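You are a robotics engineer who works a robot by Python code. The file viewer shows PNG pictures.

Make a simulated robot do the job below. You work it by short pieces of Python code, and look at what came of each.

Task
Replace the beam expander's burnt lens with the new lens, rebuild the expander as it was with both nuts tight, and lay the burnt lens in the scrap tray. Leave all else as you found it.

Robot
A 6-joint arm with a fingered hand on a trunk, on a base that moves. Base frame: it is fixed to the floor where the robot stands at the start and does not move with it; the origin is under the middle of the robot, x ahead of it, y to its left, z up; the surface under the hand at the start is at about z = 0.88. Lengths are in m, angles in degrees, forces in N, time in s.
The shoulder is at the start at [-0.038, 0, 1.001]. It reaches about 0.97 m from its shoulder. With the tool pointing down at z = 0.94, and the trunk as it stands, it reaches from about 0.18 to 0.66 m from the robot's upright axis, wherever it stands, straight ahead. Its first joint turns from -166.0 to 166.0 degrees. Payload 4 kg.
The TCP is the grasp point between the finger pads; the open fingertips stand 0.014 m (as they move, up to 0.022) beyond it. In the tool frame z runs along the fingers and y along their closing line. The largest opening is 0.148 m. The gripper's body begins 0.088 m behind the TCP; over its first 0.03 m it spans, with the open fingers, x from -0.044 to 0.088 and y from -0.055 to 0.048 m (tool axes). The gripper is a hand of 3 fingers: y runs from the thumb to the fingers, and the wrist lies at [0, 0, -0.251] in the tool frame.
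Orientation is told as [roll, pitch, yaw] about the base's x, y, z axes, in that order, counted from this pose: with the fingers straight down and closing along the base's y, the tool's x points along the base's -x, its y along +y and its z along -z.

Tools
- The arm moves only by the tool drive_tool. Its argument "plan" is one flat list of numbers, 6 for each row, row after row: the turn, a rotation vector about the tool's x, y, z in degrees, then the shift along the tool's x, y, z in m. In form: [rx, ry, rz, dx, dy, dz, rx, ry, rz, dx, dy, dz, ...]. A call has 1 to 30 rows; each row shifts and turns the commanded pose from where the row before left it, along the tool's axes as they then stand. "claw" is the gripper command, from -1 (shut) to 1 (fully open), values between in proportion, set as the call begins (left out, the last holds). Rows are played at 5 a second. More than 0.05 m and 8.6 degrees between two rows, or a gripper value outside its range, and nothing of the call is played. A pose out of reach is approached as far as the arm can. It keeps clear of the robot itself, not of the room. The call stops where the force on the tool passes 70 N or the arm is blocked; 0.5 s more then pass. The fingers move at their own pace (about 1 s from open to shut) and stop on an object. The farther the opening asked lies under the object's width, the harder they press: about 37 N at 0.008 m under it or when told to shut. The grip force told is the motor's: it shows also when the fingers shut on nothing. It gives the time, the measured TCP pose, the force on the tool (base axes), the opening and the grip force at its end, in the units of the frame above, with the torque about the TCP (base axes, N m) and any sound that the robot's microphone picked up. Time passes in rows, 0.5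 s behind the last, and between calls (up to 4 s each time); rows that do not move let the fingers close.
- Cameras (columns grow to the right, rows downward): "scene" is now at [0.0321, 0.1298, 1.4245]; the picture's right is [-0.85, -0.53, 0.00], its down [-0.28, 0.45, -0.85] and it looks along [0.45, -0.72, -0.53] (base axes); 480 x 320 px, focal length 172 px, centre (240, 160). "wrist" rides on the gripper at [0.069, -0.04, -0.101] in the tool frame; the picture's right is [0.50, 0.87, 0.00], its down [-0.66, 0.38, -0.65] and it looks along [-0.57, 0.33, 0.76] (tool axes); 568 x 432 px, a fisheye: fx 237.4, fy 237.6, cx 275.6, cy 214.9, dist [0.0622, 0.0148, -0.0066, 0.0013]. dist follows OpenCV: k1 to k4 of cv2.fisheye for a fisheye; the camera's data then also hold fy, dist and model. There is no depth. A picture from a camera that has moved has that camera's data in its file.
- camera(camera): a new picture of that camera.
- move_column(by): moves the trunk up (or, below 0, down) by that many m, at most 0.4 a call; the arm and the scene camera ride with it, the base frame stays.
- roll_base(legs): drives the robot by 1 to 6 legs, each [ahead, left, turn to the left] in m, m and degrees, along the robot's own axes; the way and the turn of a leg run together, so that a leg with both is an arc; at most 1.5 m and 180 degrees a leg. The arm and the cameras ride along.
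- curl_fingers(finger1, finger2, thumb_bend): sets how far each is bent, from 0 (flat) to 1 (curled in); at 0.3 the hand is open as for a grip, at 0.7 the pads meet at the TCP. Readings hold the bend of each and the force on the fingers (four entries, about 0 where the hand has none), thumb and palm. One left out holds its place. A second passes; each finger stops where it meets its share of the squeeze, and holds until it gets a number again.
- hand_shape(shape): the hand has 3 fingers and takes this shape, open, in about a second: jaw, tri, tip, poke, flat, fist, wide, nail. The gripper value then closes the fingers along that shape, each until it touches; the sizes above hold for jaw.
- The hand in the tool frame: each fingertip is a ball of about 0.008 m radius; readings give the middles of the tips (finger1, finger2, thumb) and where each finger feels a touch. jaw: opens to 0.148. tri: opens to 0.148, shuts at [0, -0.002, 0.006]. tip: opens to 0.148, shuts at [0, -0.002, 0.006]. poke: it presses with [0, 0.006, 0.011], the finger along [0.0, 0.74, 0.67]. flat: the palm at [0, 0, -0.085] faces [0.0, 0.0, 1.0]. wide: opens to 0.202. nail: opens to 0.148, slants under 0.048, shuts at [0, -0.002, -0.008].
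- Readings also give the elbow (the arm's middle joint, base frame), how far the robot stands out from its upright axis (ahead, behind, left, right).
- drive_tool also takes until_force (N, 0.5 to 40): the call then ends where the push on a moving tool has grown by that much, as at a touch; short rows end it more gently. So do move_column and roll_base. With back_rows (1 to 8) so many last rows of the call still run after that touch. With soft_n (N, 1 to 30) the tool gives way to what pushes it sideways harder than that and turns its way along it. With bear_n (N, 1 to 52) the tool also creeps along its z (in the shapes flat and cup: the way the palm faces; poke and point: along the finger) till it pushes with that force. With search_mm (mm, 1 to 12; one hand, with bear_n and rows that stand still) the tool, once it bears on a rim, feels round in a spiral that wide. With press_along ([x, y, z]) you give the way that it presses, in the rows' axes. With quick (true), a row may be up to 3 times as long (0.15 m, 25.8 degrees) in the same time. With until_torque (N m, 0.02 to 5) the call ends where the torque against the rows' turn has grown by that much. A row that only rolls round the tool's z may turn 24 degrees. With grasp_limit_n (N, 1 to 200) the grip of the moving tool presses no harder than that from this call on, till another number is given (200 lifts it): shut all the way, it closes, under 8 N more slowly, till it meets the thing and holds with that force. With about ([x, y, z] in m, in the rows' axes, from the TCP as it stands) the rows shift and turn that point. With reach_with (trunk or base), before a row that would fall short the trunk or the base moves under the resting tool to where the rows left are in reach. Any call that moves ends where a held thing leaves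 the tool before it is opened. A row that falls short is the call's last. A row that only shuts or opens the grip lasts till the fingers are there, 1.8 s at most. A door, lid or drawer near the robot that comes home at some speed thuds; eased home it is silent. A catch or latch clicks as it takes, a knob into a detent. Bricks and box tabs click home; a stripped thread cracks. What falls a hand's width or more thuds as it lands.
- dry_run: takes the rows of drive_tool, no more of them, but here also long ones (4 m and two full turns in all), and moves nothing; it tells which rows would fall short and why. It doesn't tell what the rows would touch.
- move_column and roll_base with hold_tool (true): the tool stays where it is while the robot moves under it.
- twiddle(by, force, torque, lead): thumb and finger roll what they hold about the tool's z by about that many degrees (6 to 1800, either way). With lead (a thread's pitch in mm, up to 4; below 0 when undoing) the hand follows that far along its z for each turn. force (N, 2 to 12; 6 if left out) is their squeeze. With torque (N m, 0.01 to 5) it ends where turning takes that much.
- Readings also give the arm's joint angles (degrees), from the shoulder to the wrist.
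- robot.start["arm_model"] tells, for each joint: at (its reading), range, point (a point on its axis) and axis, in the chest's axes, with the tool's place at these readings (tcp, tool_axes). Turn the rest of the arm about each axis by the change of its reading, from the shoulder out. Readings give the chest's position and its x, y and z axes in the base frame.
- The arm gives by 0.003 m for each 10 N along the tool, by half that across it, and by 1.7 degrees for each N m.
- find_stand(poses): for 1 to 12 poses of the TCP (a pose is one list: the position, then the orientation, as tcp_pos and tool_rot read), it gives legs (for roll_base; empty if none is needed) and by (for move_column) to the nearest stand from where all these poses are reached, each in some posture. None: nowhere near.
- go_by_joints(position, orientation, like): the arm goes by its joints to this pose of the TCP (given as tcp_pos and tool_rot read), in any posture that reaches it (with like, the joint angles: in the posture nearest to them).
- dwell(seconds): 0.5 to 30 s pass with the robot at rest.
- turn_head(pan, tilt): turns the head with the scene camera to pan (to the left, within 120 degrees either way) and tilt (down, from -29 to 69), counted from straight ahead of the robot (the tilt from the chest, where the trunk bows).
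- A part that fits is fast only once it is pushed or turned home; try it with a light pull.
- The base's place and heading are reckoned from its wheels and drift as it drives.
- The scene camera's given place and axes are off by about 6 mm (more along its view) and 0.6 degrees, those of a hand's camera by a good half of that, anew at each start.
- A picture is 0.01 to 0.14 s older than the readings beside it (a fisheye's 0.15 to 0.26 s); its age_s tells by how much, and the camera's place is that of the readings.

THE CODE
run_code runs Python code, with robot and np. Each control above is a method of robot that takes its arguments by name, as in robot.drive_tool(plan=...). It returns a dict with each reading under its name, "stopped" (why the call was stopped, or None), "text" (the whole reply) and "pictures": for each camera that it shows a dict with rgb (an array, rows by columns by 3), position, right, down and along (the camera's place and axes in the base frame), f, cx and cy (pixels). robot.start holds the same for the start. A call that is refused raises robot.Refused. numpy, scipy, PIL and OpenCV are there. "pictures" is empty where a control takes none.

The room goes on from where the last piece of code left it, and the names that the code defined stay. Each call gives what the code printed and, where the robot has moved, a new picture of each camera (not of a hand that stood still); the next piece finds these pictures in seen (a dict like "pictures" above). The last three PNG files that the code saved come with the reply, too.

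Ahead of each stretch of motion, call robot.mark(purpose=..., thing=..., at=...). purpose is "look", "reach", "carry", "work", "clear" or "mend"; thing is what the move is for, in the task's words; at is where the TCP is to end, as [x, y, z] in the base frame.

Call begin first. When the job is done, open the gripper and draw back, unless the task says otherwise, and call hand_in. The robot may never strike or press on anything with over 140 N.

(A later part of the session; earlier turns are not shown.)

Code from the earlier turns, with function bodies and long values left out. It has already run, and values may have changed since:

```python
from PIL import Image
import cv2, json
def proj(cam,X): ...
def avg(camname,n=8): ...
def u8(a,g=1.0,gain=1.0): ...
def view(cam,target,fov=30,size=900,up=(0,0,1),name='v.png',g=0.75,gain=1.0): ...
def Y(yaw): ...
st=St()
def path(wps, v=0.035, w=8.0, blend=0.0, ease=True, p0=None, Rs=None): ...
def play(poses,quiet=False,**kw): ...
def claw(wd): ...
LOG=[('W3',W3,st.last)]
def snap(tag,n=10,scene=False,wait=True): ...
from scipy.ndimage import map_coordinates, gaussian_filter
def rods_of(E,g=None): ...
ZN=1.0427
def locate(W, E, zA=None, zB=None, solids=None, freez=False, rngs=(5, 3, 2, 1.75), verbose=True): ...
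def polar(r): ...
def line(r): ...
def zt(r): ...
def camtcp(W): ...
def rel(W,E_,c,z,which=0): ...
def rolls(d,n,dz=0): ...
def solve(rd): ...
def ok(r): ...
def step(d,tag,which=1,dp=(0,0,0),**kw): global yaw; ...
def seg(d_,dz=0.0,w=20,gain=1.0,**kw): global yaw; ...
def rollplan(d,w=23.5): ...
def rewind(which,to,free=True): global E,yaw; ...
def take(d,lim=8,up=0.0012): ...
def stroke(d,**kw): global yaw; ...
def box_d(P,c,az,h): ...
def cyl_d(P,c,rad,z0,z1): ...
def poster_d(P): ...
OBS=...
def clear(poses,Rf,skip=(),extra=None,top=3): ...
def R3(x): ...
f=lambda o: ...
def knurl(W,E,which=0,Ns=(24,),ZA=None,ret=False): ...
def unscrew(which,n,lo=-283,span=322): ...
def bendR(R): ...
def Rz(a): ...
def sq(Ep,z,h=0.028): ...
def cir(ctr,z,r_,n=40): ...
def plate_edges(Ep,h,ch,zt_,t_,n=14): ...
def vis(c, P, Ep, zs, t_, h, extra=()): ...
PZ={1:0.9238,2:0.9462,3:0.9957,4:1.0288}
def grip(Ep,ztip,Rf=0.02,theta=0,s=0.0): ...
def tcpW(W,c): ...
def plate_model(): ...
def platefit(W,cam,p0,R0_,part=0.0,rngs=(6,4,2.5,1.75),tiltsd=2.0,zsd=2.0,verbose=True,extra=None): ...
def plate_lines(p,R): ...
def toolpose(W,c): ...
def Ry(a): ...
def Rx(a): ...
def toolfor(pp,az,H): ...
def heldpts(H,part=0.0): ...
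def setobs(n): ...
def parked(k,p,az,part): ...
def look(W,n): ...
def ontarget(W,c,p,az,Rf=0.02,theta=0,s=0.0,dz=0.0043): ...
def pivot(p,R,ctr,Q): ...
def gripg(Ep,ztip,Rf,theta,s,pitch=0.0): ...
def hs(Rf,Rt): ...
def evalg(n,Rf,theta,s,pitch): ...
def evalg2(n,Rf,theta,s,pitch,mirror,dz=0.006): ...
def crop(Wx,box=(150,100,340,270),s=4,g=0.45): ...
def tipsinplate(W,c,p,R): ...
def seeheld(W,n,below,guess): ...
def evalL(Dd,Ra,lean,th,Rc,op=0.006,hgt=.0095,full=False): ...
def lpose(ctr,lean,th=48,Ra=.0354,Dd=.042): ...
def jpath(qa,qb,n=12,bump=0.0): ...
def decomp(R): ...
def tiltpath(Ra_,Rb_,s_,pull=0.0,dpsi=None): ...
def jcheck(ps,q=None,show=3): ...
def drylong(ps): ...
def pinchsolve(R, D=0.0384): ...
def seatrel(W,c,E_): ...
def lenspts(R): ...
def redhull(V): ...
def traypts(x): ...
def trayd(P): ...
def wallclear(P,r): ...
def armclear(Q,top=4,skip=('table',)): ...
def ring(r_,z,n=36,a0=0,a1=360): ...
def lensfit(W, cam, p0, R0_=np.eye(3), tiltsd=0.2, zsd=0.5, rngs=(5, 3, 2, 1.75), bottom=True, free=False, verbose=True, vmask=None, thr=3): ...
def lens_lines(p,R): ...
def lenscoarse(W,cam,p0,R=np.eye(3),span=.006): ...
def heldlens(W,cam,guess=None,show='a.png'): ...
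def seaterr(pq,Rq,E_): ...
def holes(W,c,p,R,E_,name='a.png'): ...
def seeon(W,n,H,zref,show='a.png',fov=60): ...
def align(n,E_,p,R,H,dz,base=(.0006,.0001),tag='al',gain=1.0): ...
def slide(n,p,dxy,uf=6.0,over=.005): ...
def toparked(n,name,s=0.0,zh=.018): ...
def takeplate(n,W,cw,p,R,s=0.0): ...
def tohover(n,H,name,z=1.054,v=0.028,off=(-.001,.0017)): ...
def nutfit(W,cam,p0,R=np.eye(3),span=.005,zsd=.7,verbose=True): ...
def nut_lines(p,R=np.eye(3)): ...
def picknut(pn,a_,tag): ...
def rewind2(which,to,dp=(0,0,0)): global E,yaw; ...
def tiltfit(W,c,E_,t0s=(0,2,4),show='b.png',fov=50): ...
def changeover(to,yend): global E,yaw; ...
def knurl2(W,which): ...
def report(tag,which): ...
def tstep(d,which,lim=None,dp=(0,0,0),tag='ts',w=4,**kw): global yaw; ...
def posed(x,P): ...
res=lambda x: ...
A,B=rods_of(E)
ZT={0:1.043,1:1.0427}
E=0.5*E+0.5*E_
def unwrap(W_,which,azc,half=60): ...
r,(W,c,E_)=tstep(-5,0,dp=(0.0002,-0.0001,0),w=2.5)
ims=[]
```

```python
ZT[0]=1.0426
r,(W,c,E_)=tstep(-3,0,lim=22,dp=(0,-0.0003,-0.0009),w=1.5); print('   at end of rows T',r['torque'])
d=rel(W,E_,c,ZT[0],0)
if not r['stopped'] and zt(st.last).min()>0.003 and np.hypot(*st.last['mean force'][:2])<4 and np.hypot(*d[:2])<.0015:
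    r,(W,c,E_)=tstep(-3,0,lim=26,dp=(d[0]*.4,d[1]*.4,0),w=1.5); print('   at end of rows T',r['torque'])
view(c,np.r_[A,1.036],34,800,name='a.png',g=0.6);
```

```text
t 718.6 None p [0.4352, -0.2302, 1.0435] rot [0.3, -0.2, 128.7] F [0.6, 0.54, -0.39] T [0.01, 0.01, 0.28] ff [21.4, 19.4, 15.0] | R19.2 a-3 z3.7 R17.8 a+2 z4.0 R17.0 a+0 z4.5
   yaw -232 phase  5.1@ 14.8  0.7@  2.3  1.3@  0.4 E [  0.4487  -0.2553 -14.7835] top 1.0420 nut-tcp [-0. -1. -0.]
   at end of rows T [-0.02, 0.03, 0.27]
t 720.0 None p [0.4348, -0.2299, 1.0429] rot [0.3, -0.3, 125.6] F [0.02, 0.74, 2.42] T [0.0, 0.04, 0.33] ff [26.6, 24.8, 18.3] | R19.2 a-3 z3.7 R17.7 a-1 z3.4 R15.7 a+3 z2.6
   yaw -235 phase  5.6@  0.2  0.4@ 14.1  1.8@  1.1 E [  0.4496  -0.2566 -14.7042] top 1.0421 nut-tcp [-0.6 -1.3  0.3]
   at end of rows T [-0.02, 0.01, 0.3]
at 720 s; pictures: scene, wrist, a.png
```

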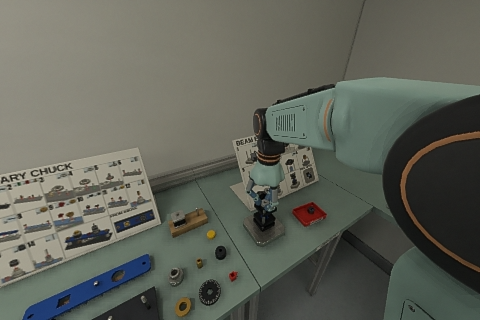

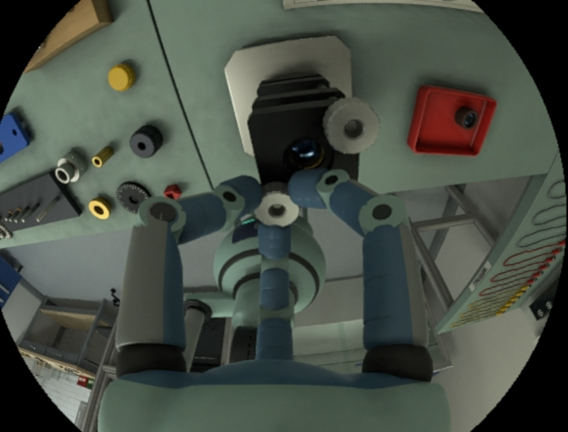

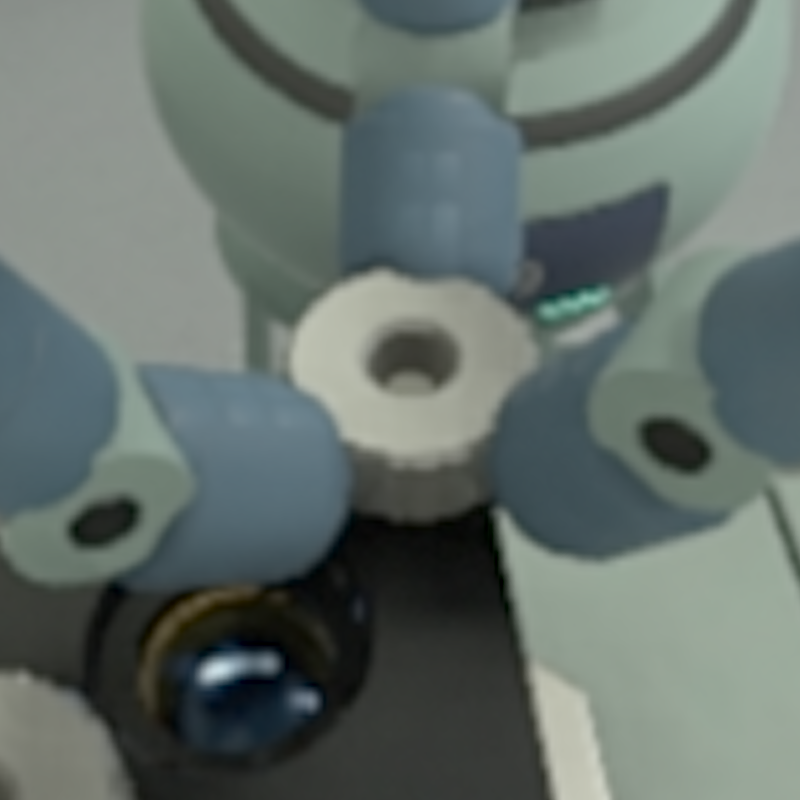

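```python
r=play([(st.p,Y(-229)),(st.p,Y(-223))],quiet=True,grasp_limit_n=12); yaw=-223; line(r)
d=rewind2(0,-198,dp=(0,0,0.0003))
dp=np.clip(np.r_[d[0]*.7,d[1]*.7,(d[2]-0.0002)*.7],-.003,.003)
r=play([(st.p+dp,st.R)]*3,quiet=True,claw=claw(0.014),grasp_limit_n=12); line(r)
W,c,E_=report('tA3',0)
view(c,np.r_[A,1.036],34,800,name='a.png',g=0.6);
```

```text
t 720.9 None p [0.4364, -0.2316, 1.0432] rot [0.4, -0.3, 137.4] F [1.1, -0.7, 1.2] T [0.04, 0.01, 0.12] ff [11.3, 13.4, 7.1] | R18.3 a+8 z2.9 R17.8 a+10 z5.8 R17.1 a-1 z4.2
rewound: E [  0.4492  -0.2563 -14.9754] z assumed 1.0426 seen 1.0423 d [-0.7  0.4 -0.3] tcp [0.4362, -0.2319, 1.0428] ff 0.1
t 724.6 None p [0.436, -0.2312, 1.04] rot [-0.1, -0.1, 162.0] F [0.64, -1.06, 0.17] T [-0.02, -0.01, -0.04] ff [10.2, 10.4, 9.4] | R14.9 a+2 z5.5 R16.5 a+3 z4.8 R16.4 a+0 z4.5
t 725.1 None p [0.436, -0.2312, 1.04] rot [-0.1, -0.1, 162.0] F [0.45, -1.25, -0.02] T [-0.03, 0.04, -0.04] ff [10.2, 10.4, 9.5] | R14.9 a+2 z5.5 R16.5 a+3 z4.8 R16.4 a+0 z4.5
   yaw -198 phase  4.5@  0.9  2.0@  3.6  1.9@  2.4 E [  0.4496  -0.257  -14.8351] top 1.0424 nut-tcp [-0.1 -0.   0.9]
at 725 s; pictures: scene, wrist, a.png
```

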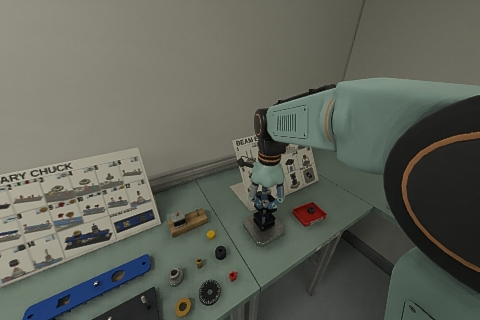

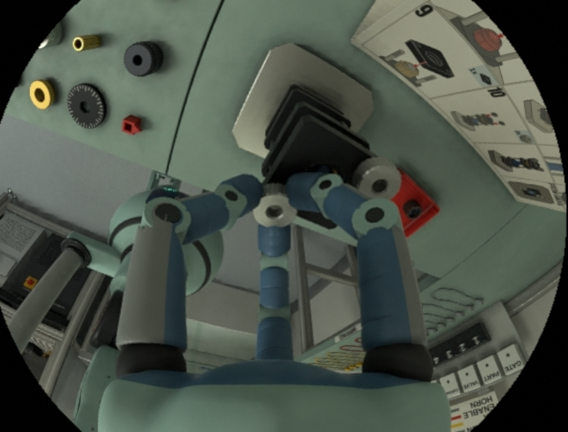

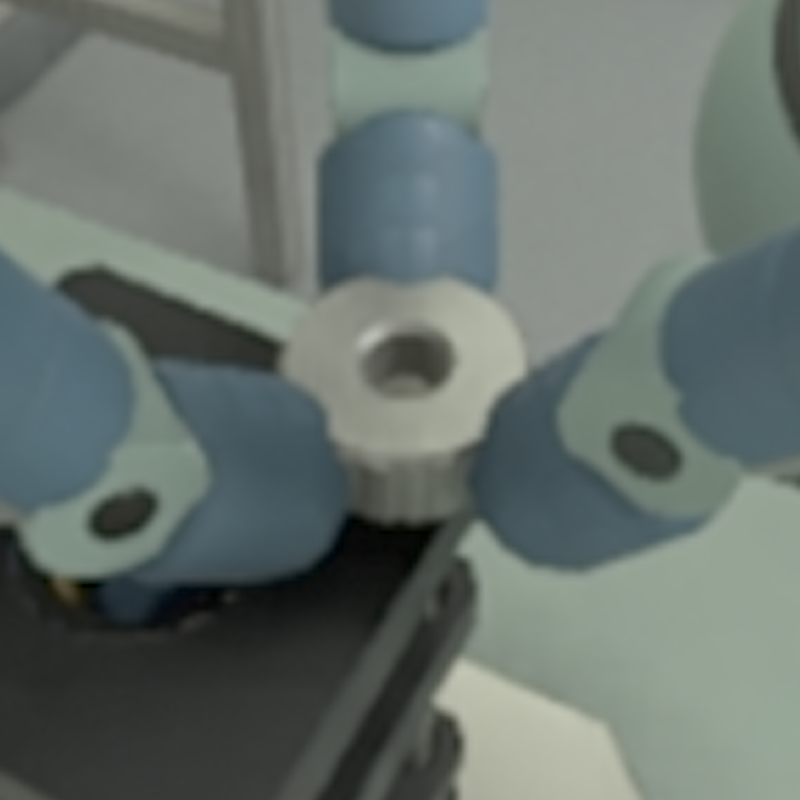

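```python
def qstep(d,lim=None,w=4,dp=(0,0,0)):
    global yaw
    n=max(1,int(np.ceil(abs(d)/w))); y0=yaw; kw={'grasp_limit_n':lim} if lim else {}
    r=play([(st.p+np.array(dp),Y(y0+d*k/n)) for k in range(1,n+1)],quiet=True,**kw); yaw=y0+d; print('yaw',yaw,end=' '); line(r); return r
def safe(r):
    t=np.array(r['fingertips']); R_=np.hypot(t[:,0],t[:,1])
    return (not r['stopped']) and t[:,2].min()>0.003 and np.hypot(*r['force'][:2])<4.5 and R_.max()-R_.min()<0.0042
for d_,lim in ((-14,None),(-6,None),(-3,18),(-3,23),(-3,None),(-2.5,26),(-2.5,None)):
    r=qstep(d_,lim,w=5 if d_<-5 else 2)
    if not safe(r) or r['torque'][2]>=0.40: break
W=snap('tA4',8,wait=False); o,E_,top,c=knurl2(W,0); print('phase',f(o),np.round(E_,4),'nut-tcp',np.round(rel(W,E_,c,ZT[0],0)*1e3,1))
view(c,np.r_[A,1.036],34,800,name='a.png',g=0.6);
```

```text
yaw -212 t 726.2 None p [0.4355, -0.2311, 1.0397] rot [0.0, -0.2, 148.1] F [0.4, 0.5, 0.3] T [0.01, 0.02, 0.13] ff [10.9, 9.3, 9.0] | R14.6 a-8 z5.3 R15.2 a-5 z4.7 R14.9 a-0 z5.1
yaw -218 t 727.2 None p [0.4359, -0.2311, 1.0399] rot [0.0, -0.2, 142.5] F [0.6, 0.2, -0.7] T [-0.02, -0.01, 0.22] ff [11.2, 10.4, 9.0] | R14.6 a-8 z5.3 R15.2 a-5 z4.7 R14.9 a-0 z5.1
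yaw -221 t 727.9 None p [0.4364, -0.2313, 1.0398] rot [-0.1, -0.2, 139.4] F [1.7, -2.2, 0.5] T [0.02, -0.02, 0.27] ff [16.6, 16.9, 12.6] | R13.4 a-11 z4.2 R15.9 a-11 z5.4 R14.4 a-1 z4.4
yaw -224 t 728.7 None p [0.4355, -0.2315, 1.0413] rot [0.0, -0.2, 136.5] F [3.6, -2.3, 0.5] T [-0.02, 0.01, 0.32] ff [20.2, 22.0, 15.7] | R13.9 a-13 z4.0 R15.9 a-11 z5.4 R14.4 a-1 z4.4
yaw -227 t 729.6 None p [0.4357, -0.2318, 1.0413] rot [0.1, -0.2, 133.6] F [2.5, -2.8, -0.4] T [0.0, 0.02, 0.41] ff [20.8, 24.5, 15.3] | R13.9 a-13 z4.0 R16.8 a-7 z5.3 R14.4 a-1 z4.4
phase  4.5@ 14.1  1.9@  1.1  3.8@ 14.0 [  0.4501  -0.256  -14.8305] nut-tcp [-1.   0.8  1.1]
at 730 s; pictures: scene, wrist, a.png
```

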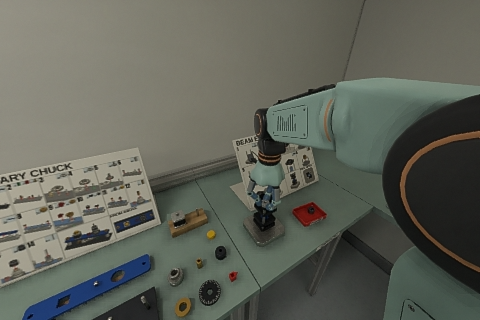

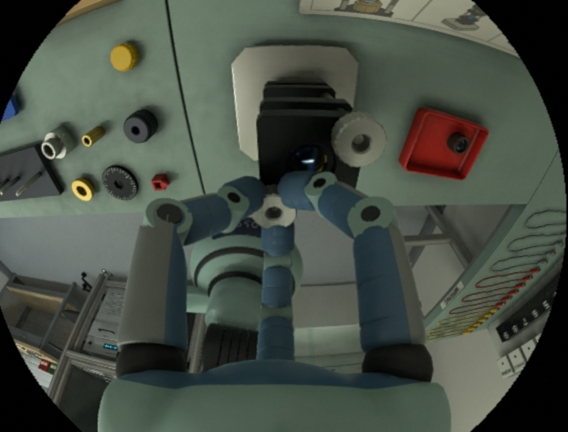

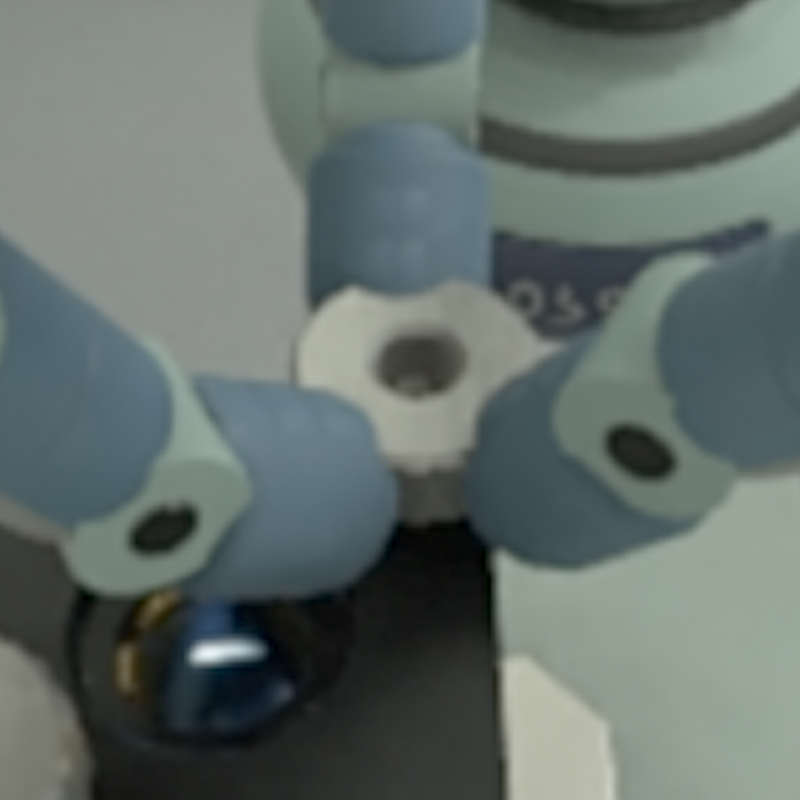

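```python
robot.mark(purpose='clear',thing='nut',at=[0.39,-0.21,1.16])
r=play([(st.p,Y(-221)),(st.p,Y(-215))],quiet=True,grasp_limit_n=12); yaw=-215; line(r)
r=play([(st.p+[0,0,.001],st.R)],quiet=True,claw=claw(0.040)); line(r)
assert not r['stopped'] and max(r['finger forces'])<1.5
p0=st.p.copy()
r=play([(p0+[0,0,.008],st.R),(p0+[0,0,.022],st.R),(p0+[-.002,0.001,.036],st.R)],quiet=True); line(r)
assert not r['stopped']
W=snap('fin1',16,wait=False)
E_,a,b,c=locate(W,E,1.0426,1.0427,freez=(True,True)); E=E_.copy(); A,B=rods_of(E)
tiltfit(W,c,E_,t0s=(-1,0,1),show='b.png',fov=42)
for w_ in (0,1): print(w_,f(knurl2(W,w_)[0]))
view(c,np.r_[E[:2],0.98],50,1000,name='a.png',g=0.45);
```

```text
t 730.6 None p [0.4366, -0.2323, 1.0411] rot [0.0, -0.2, 145.5] F [5.8, -3.6, -0.7] T [0.03, -0.03, 0.15] ff [10.3, 12.7, 9.7] | R12.1 a+0 z4.3 R17.0 a+6 z5.4 R14.8 a+5 z4.5
t 731.3 None p [0.4353, -0.2319, 1.0424] rot [0.0, -0.3, 145.0] F [0.4, 0.6, 0.8] T [-0.02, 0.02, 0.01] ff [0.0, 0.1, 0.0] | R17.6 a-4 z5.9 R21.4 a+6 z6.4 R19.6 a-1 z5.0
t 732.4 None p [0.4335, -0.2304, 1.0789] rot [0.0, -0.3, 145.0] F [-0.4, -0.3, 0.0] T [0.0, 0.01, 0.02] ff [0.0, 0.0, 0.0] | R29.4 a+0 z6.1 R27.5 a+1 z6.1 R28.1 a-1 z6.3
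E [  0.4501  -0.256  -14.7543] dz,tilt [-0.4   0.02  0.03] zA,zB 1.0482 1.0491 n 128
   start -1 tilt toward B -1.15 across 0.14 rel [-1.3 -2.2 -0.2] az -0.6
   start 0 tilt toward B -0.64 across 0.05 rel [-0.6  0.3  0. ] az -0.6
   start 1 tilt toward B 0.51 across -1.11 rel [-0.4  0.5  0.5] az -0.8
0  3.6@ 12.6  2.4@  0.2  2.8@ 11.8
1  6.6@ 14.4  1.5@ 13.0  3.3@ 13.8
at 732 s; pictures: scene, wrist, b.png, a.png
```

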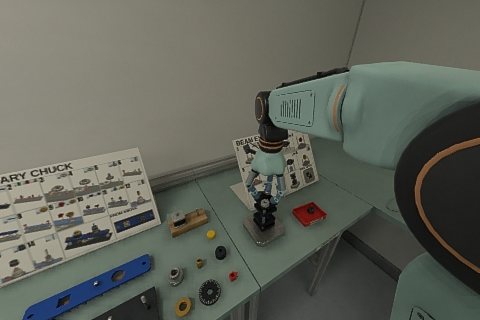

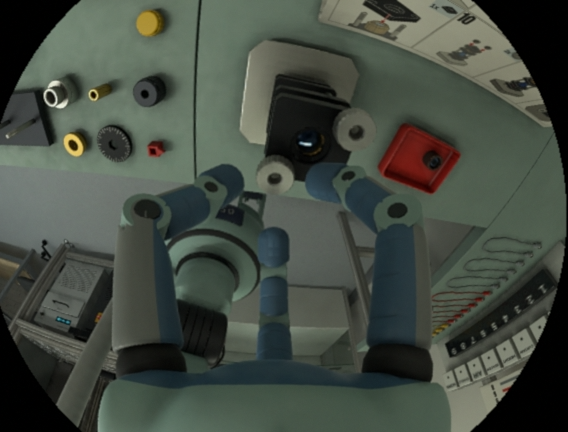

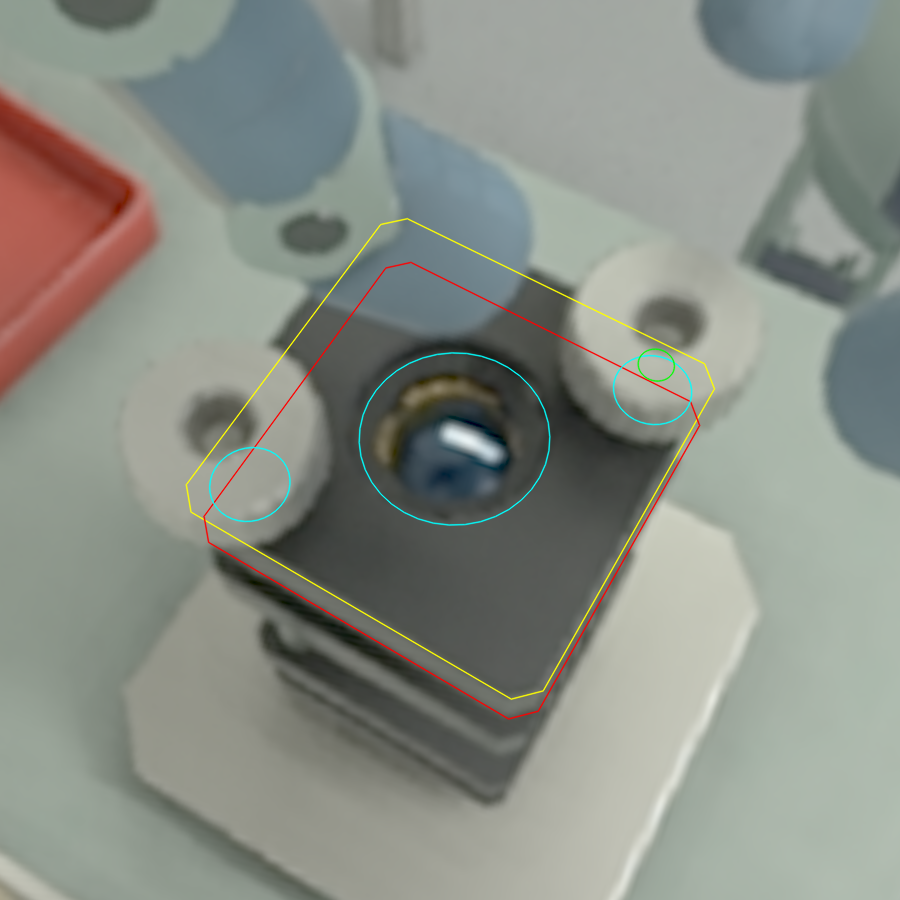

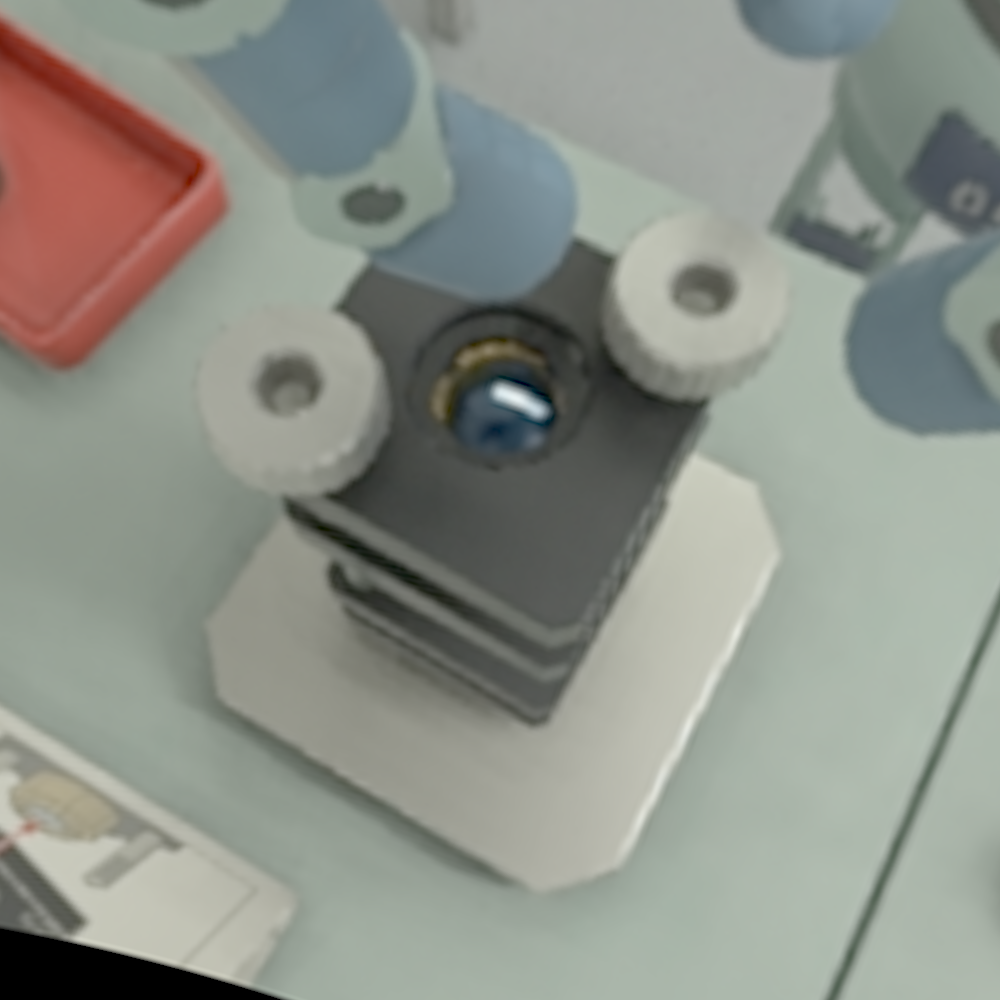

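```python
tg=np.array([0.385,-0.275,1.17])
robot.mark(purpose='clear',thing='beam expander',at=[float(v) for v in tg])
ps=path([(st.p+[-.008,-.004,.035],st.R),(tg,st.R)],v=0.03,blend=0.8)
setobs(4); OBS['nutB']=lambda P: cyl_d(P,B,.0127,1.029,1.044); OBS['nutA']=lambda P: cyl_d(P,A,.0127,1.029,1.044)
try: clear(ps,R3(.07),skip=('part',),top=4)
except Exception as e: print(e)
Q=jcheck(ps); armclear(Q); dr=drylong(ps); assert 'every row' in dr['text']
r=play(ps,claw=1.0)
W=snap('fin2',16)
E_,a,b,c=locate(W,E,1.0426,1.0427,freez=(True,True))
view(c,np.r_[E[:2],0.98],40,900,name='a.png',g=0.45)
S5=avg('scene',20)
view(S5,np.r_[0.42,-0.33,0.95],32,1100,name='b.png',g=0.6)
Image.fromarray(u8(S5['rgb'],0.7,1.0)).resize((1440,960),Image.BICUBIC).save('c.png')
```

```text
clearance: [('nutB', 39.2, 0, 'f1'), ('rodB', 46.4, 0, 'f1'), ('stack', 54.6, 0, 'f1'), ('nutA', 62.2, 0, 'th')]
max joint step [4. 1. 0. 3. 1. 4. 4.] min|j5| 80 max err 0.0 end [28. -7.  0. 85.  5. 92. 82.] max j3 95
arm clearance: [('nutA', 192, 0, 3), ('nutB', 196, 0, 3), ('rodA', 198, 0, 3), ('rodB', 204, 0, 3)]
every row is in reach
time=733.8 | stopped=None | tcp_pos=[0.3847, -0.2745, 1.1658] | tool_rot=[-0.1, -0.3, 145.0] | force=[0.0, 0.6, -0.8] | torque=[0.05, 0.0, 0.01] | width=0.147 | gripper_force=0.2 | bend=[0.3, 0.3, 0.3] | finger forces=[0.1, 0.0, 0.1, 0.1, 0.1, 0.0] | fingertips=[[0.0707, 0.0405, 0.006], [-0.0715, 0.0409, 0.0056], [-0.0001, -0.0825, 0.0063]] | joint angles=[28.5, -7.1, 0.0, 85.9, 5.5, 91.5, 82.1]
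   >> ["joints allow a turn about the tool's z of: [90.0, -250.0]"]
   cmd-meas mm [ 0.3 -0.5  4.2] deg [-0.25 -0.19  0.  ]
E [  0.4472  -0.2566 -15.0738] dz,tilt [-0.09 -0.    0.08] zA,zB 1.0414 1.0422 n 171
at 734 s; pictures: scene, wrist, a.png, b.png, c.png
```

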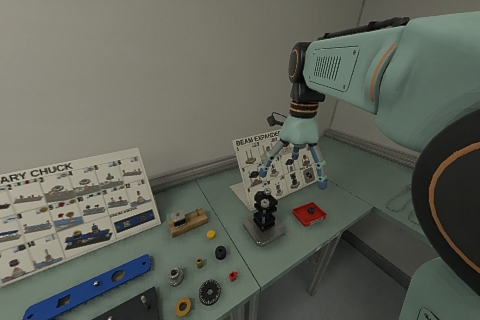

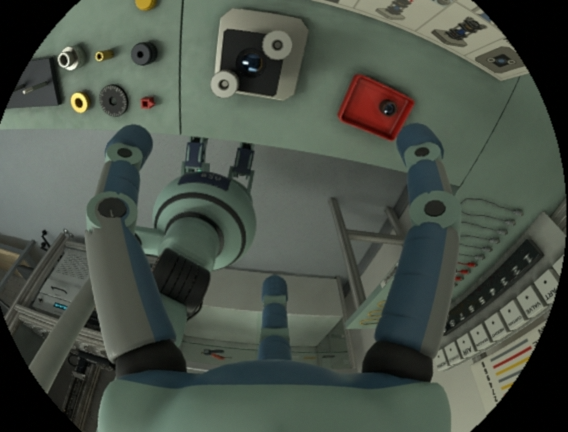

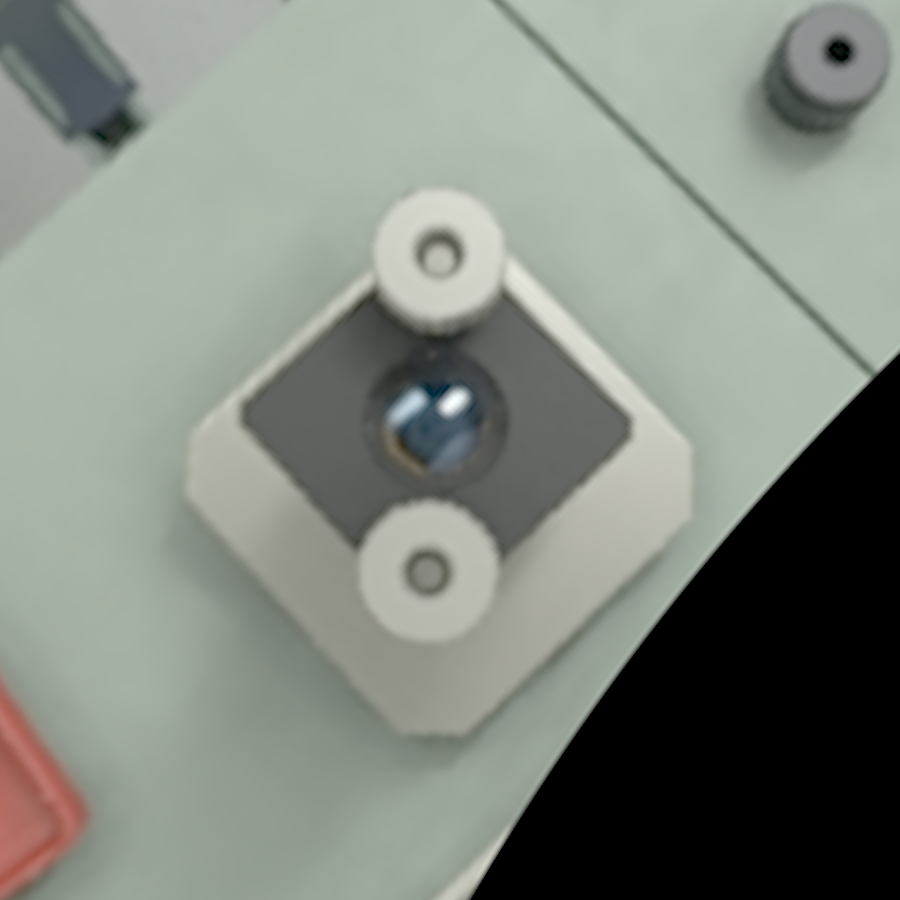

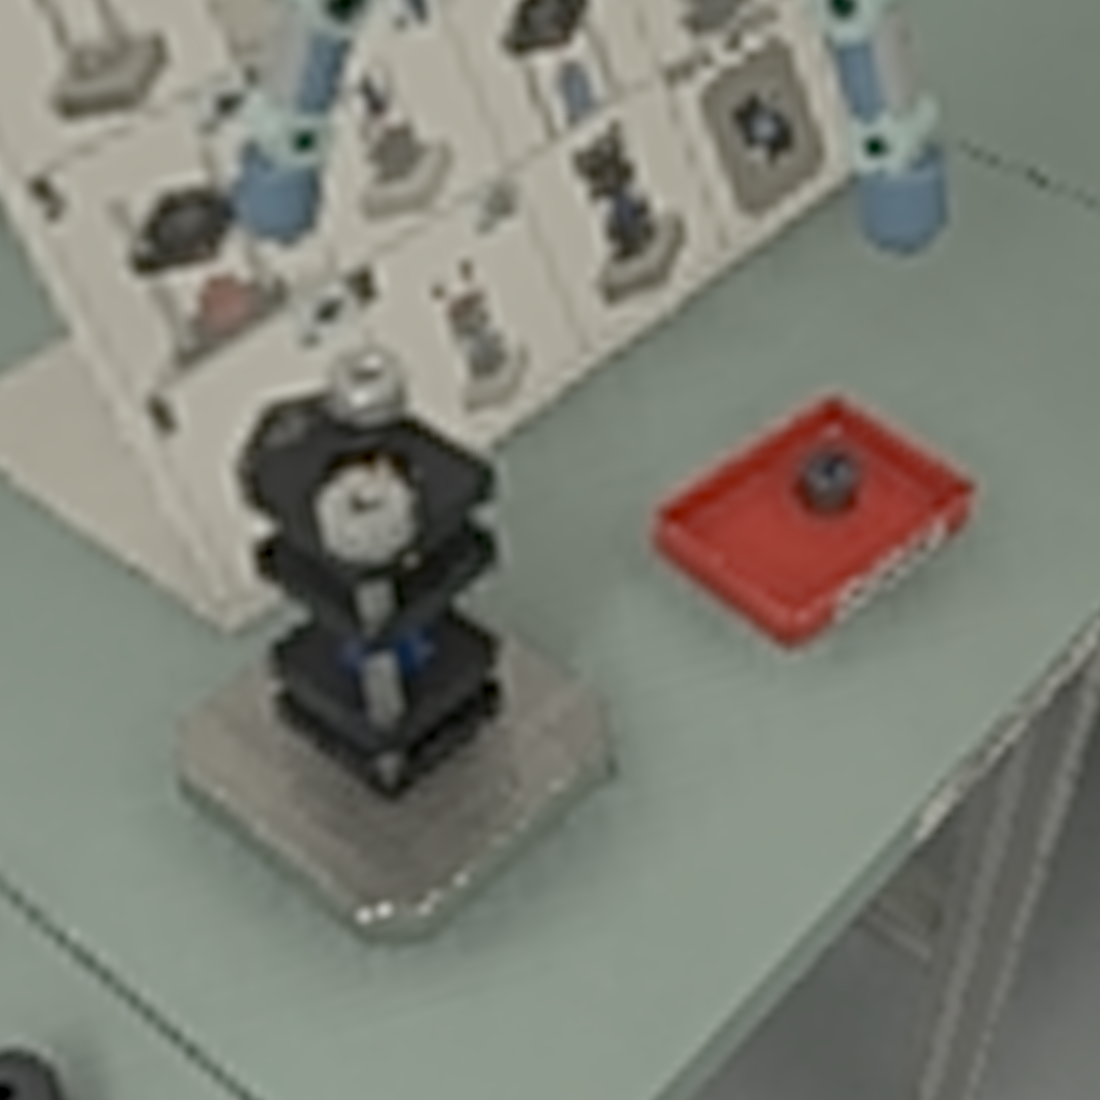

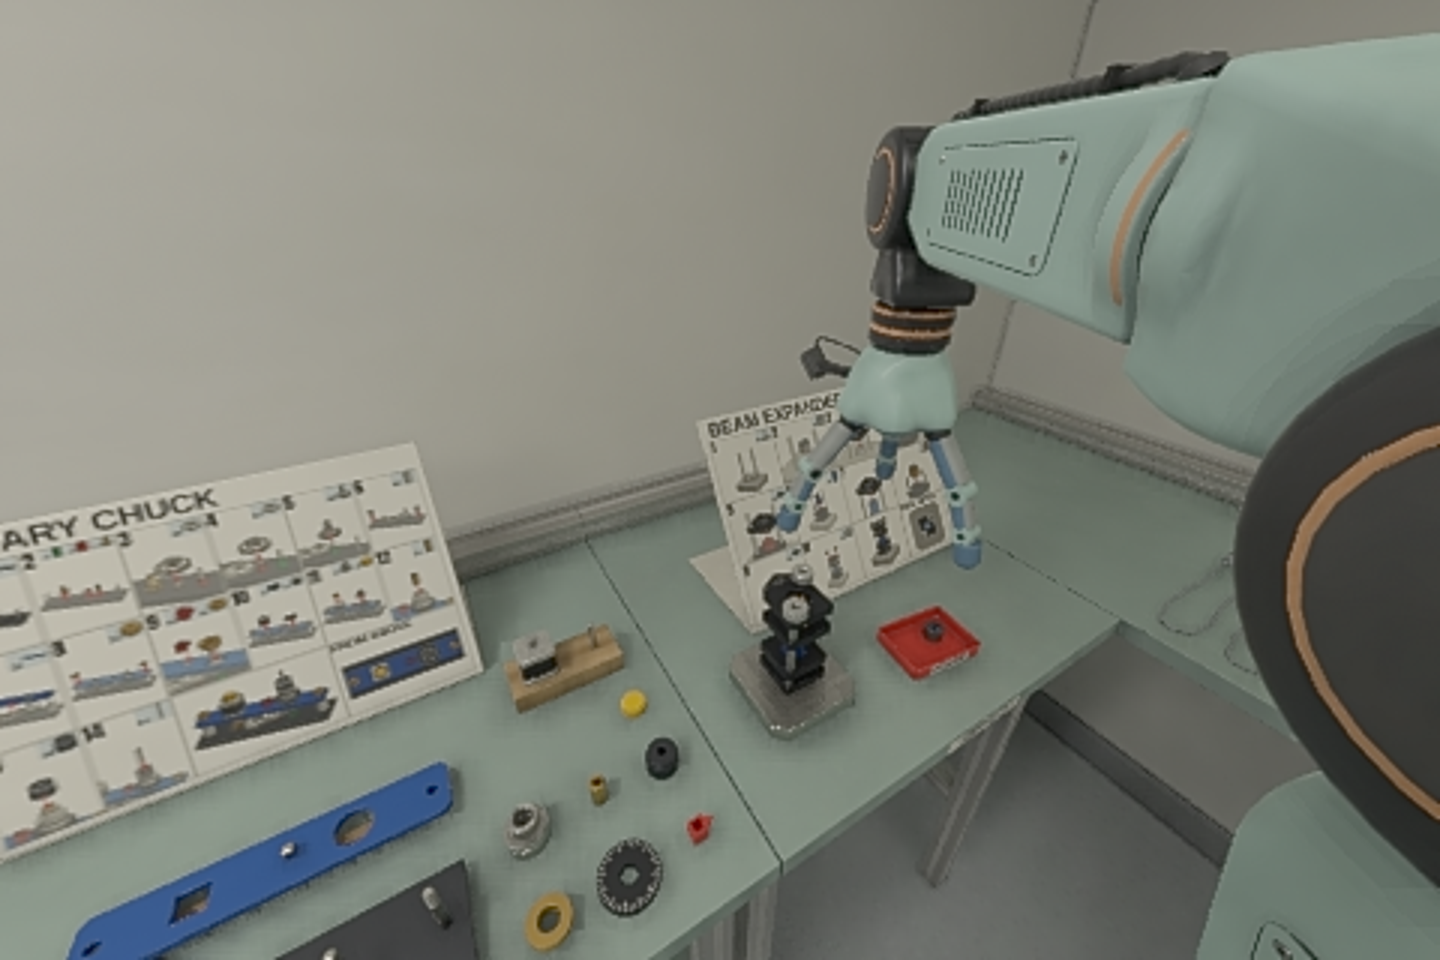

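```python
ims=[]
idx=[i for i,l in enumerate(LOG) if l[0] in('coA','tA3')]
for i,e0 in ((2,[0.4369,-0.2642,-14.0]),(idx[0],E),(idx[1],E)):
    tag,W_,rd=LOG[i]
    E0,a0,b0,c0=locate(W_,np.array(e0,float),ZN,ZN,freez=(True,True),verbose=True)
    V=view(c0,np.r_[E0[:2],0.975],40,620,name=None,g=0.38); im=V['rgb'].copy()
    for n in (1,2,3,4):
        ln=plate_lines(np.r_[E0[:2],PZ[n]],Rz(E0[2]))[0]
        if isinstance(ln,tuple): ln=ln[0]
        cv2.polylines(im,[np.round(proj(V,np.asarray(ln))*16).astype(np.int32)],False,(255,255,0),1,cv2.LINE_AA,4)
    ims.append(np.vstack([V['rgb'],im]))
Image.fromarray(np.hstack(ims)).save('a.png')
```

```text
E [  0.4367  -0.2643 -13.9547] dz,tilt [-0.02  0.02  0.01] zA,zB 1.0423 1.0424 n 132
E [  0.4494  -0.2561 -14.8628] dz,tilt [0.09 0.01 0.01] zA,zB 1.043 1.0429 n 104
E [  0.4496  -0.257  -14.8502] dz,tilt [0.13 0.04 0.04] zA,zB 1.0423 1.0426 n 108
at 734 s; pictures: a.png
```

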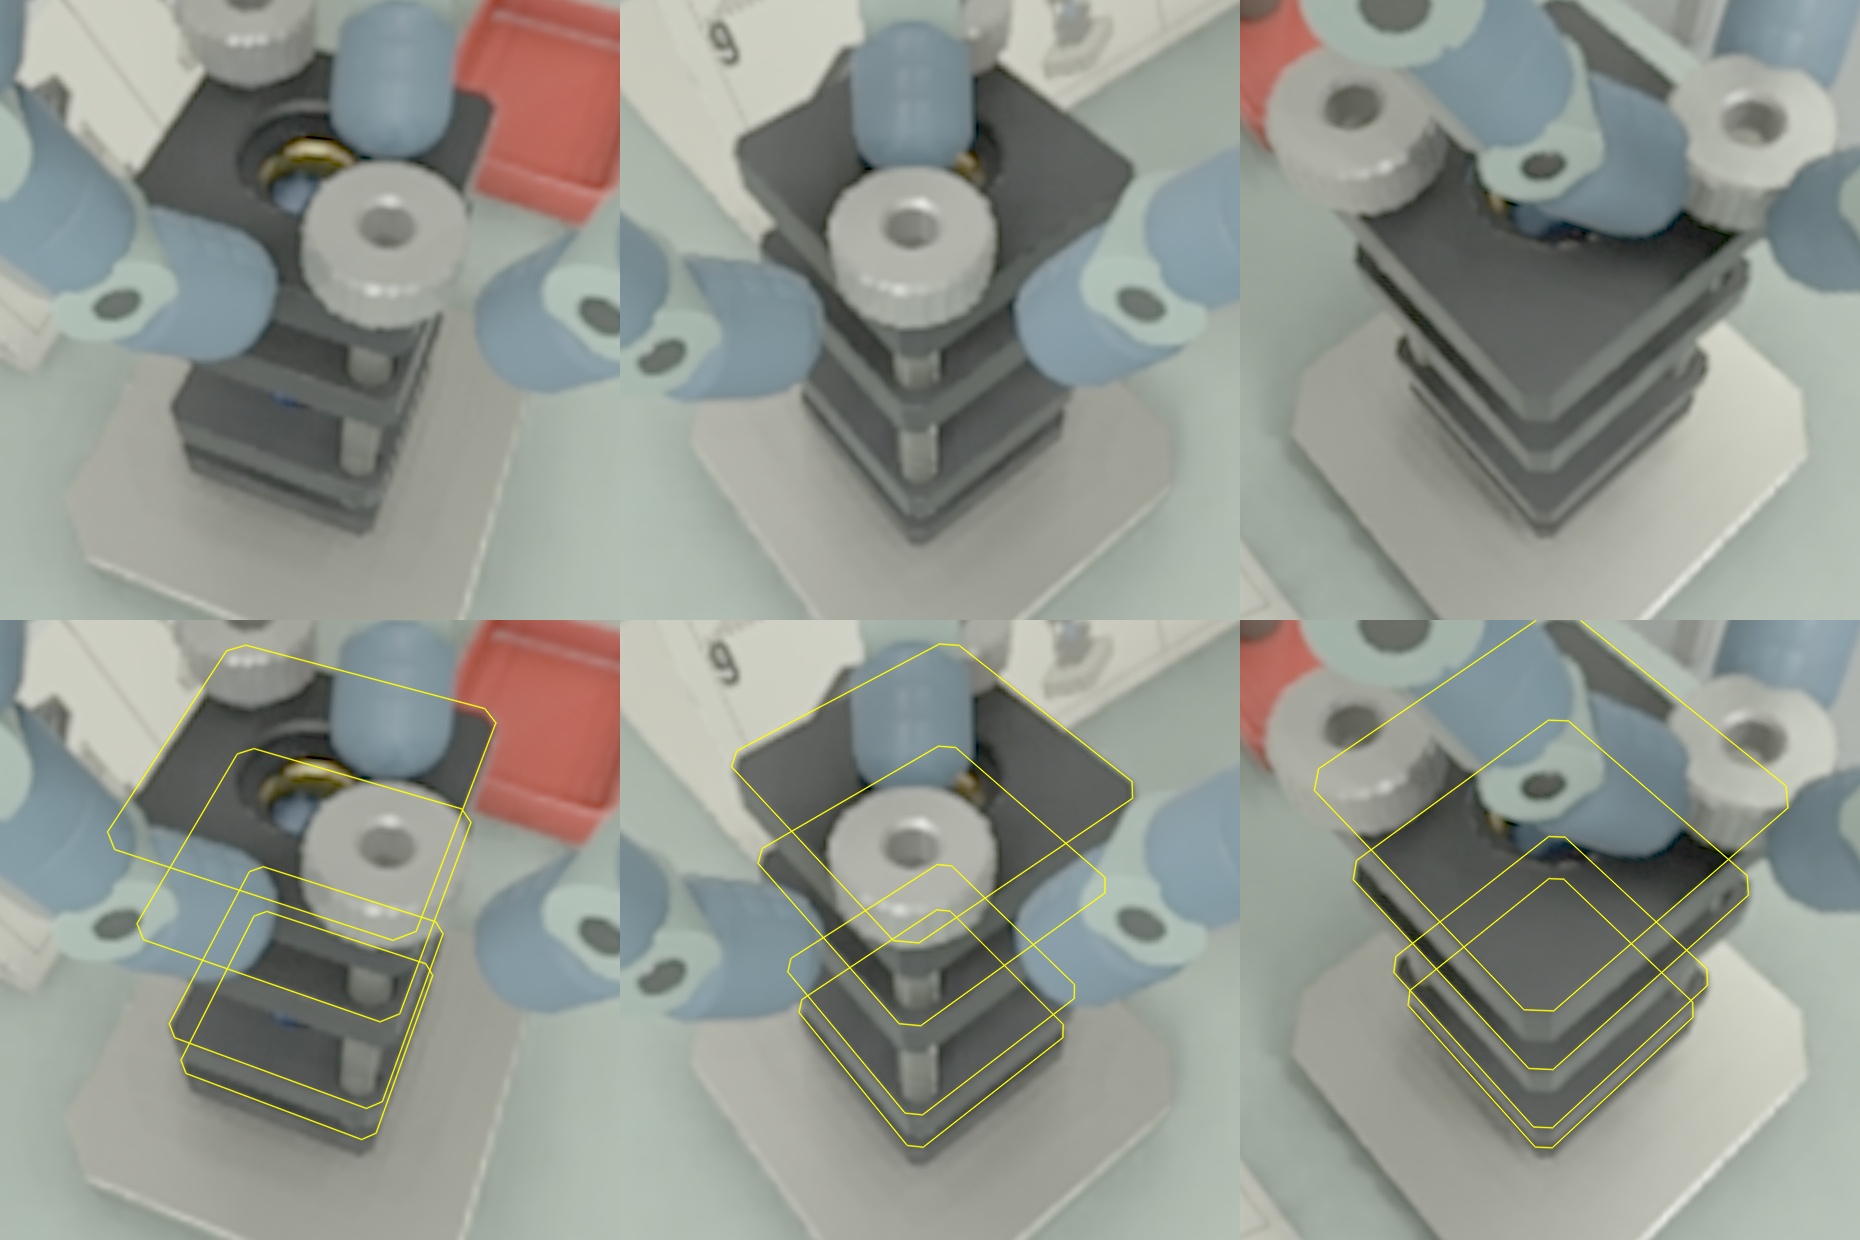

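Request:
hand_in()

```text
Handed in.
```

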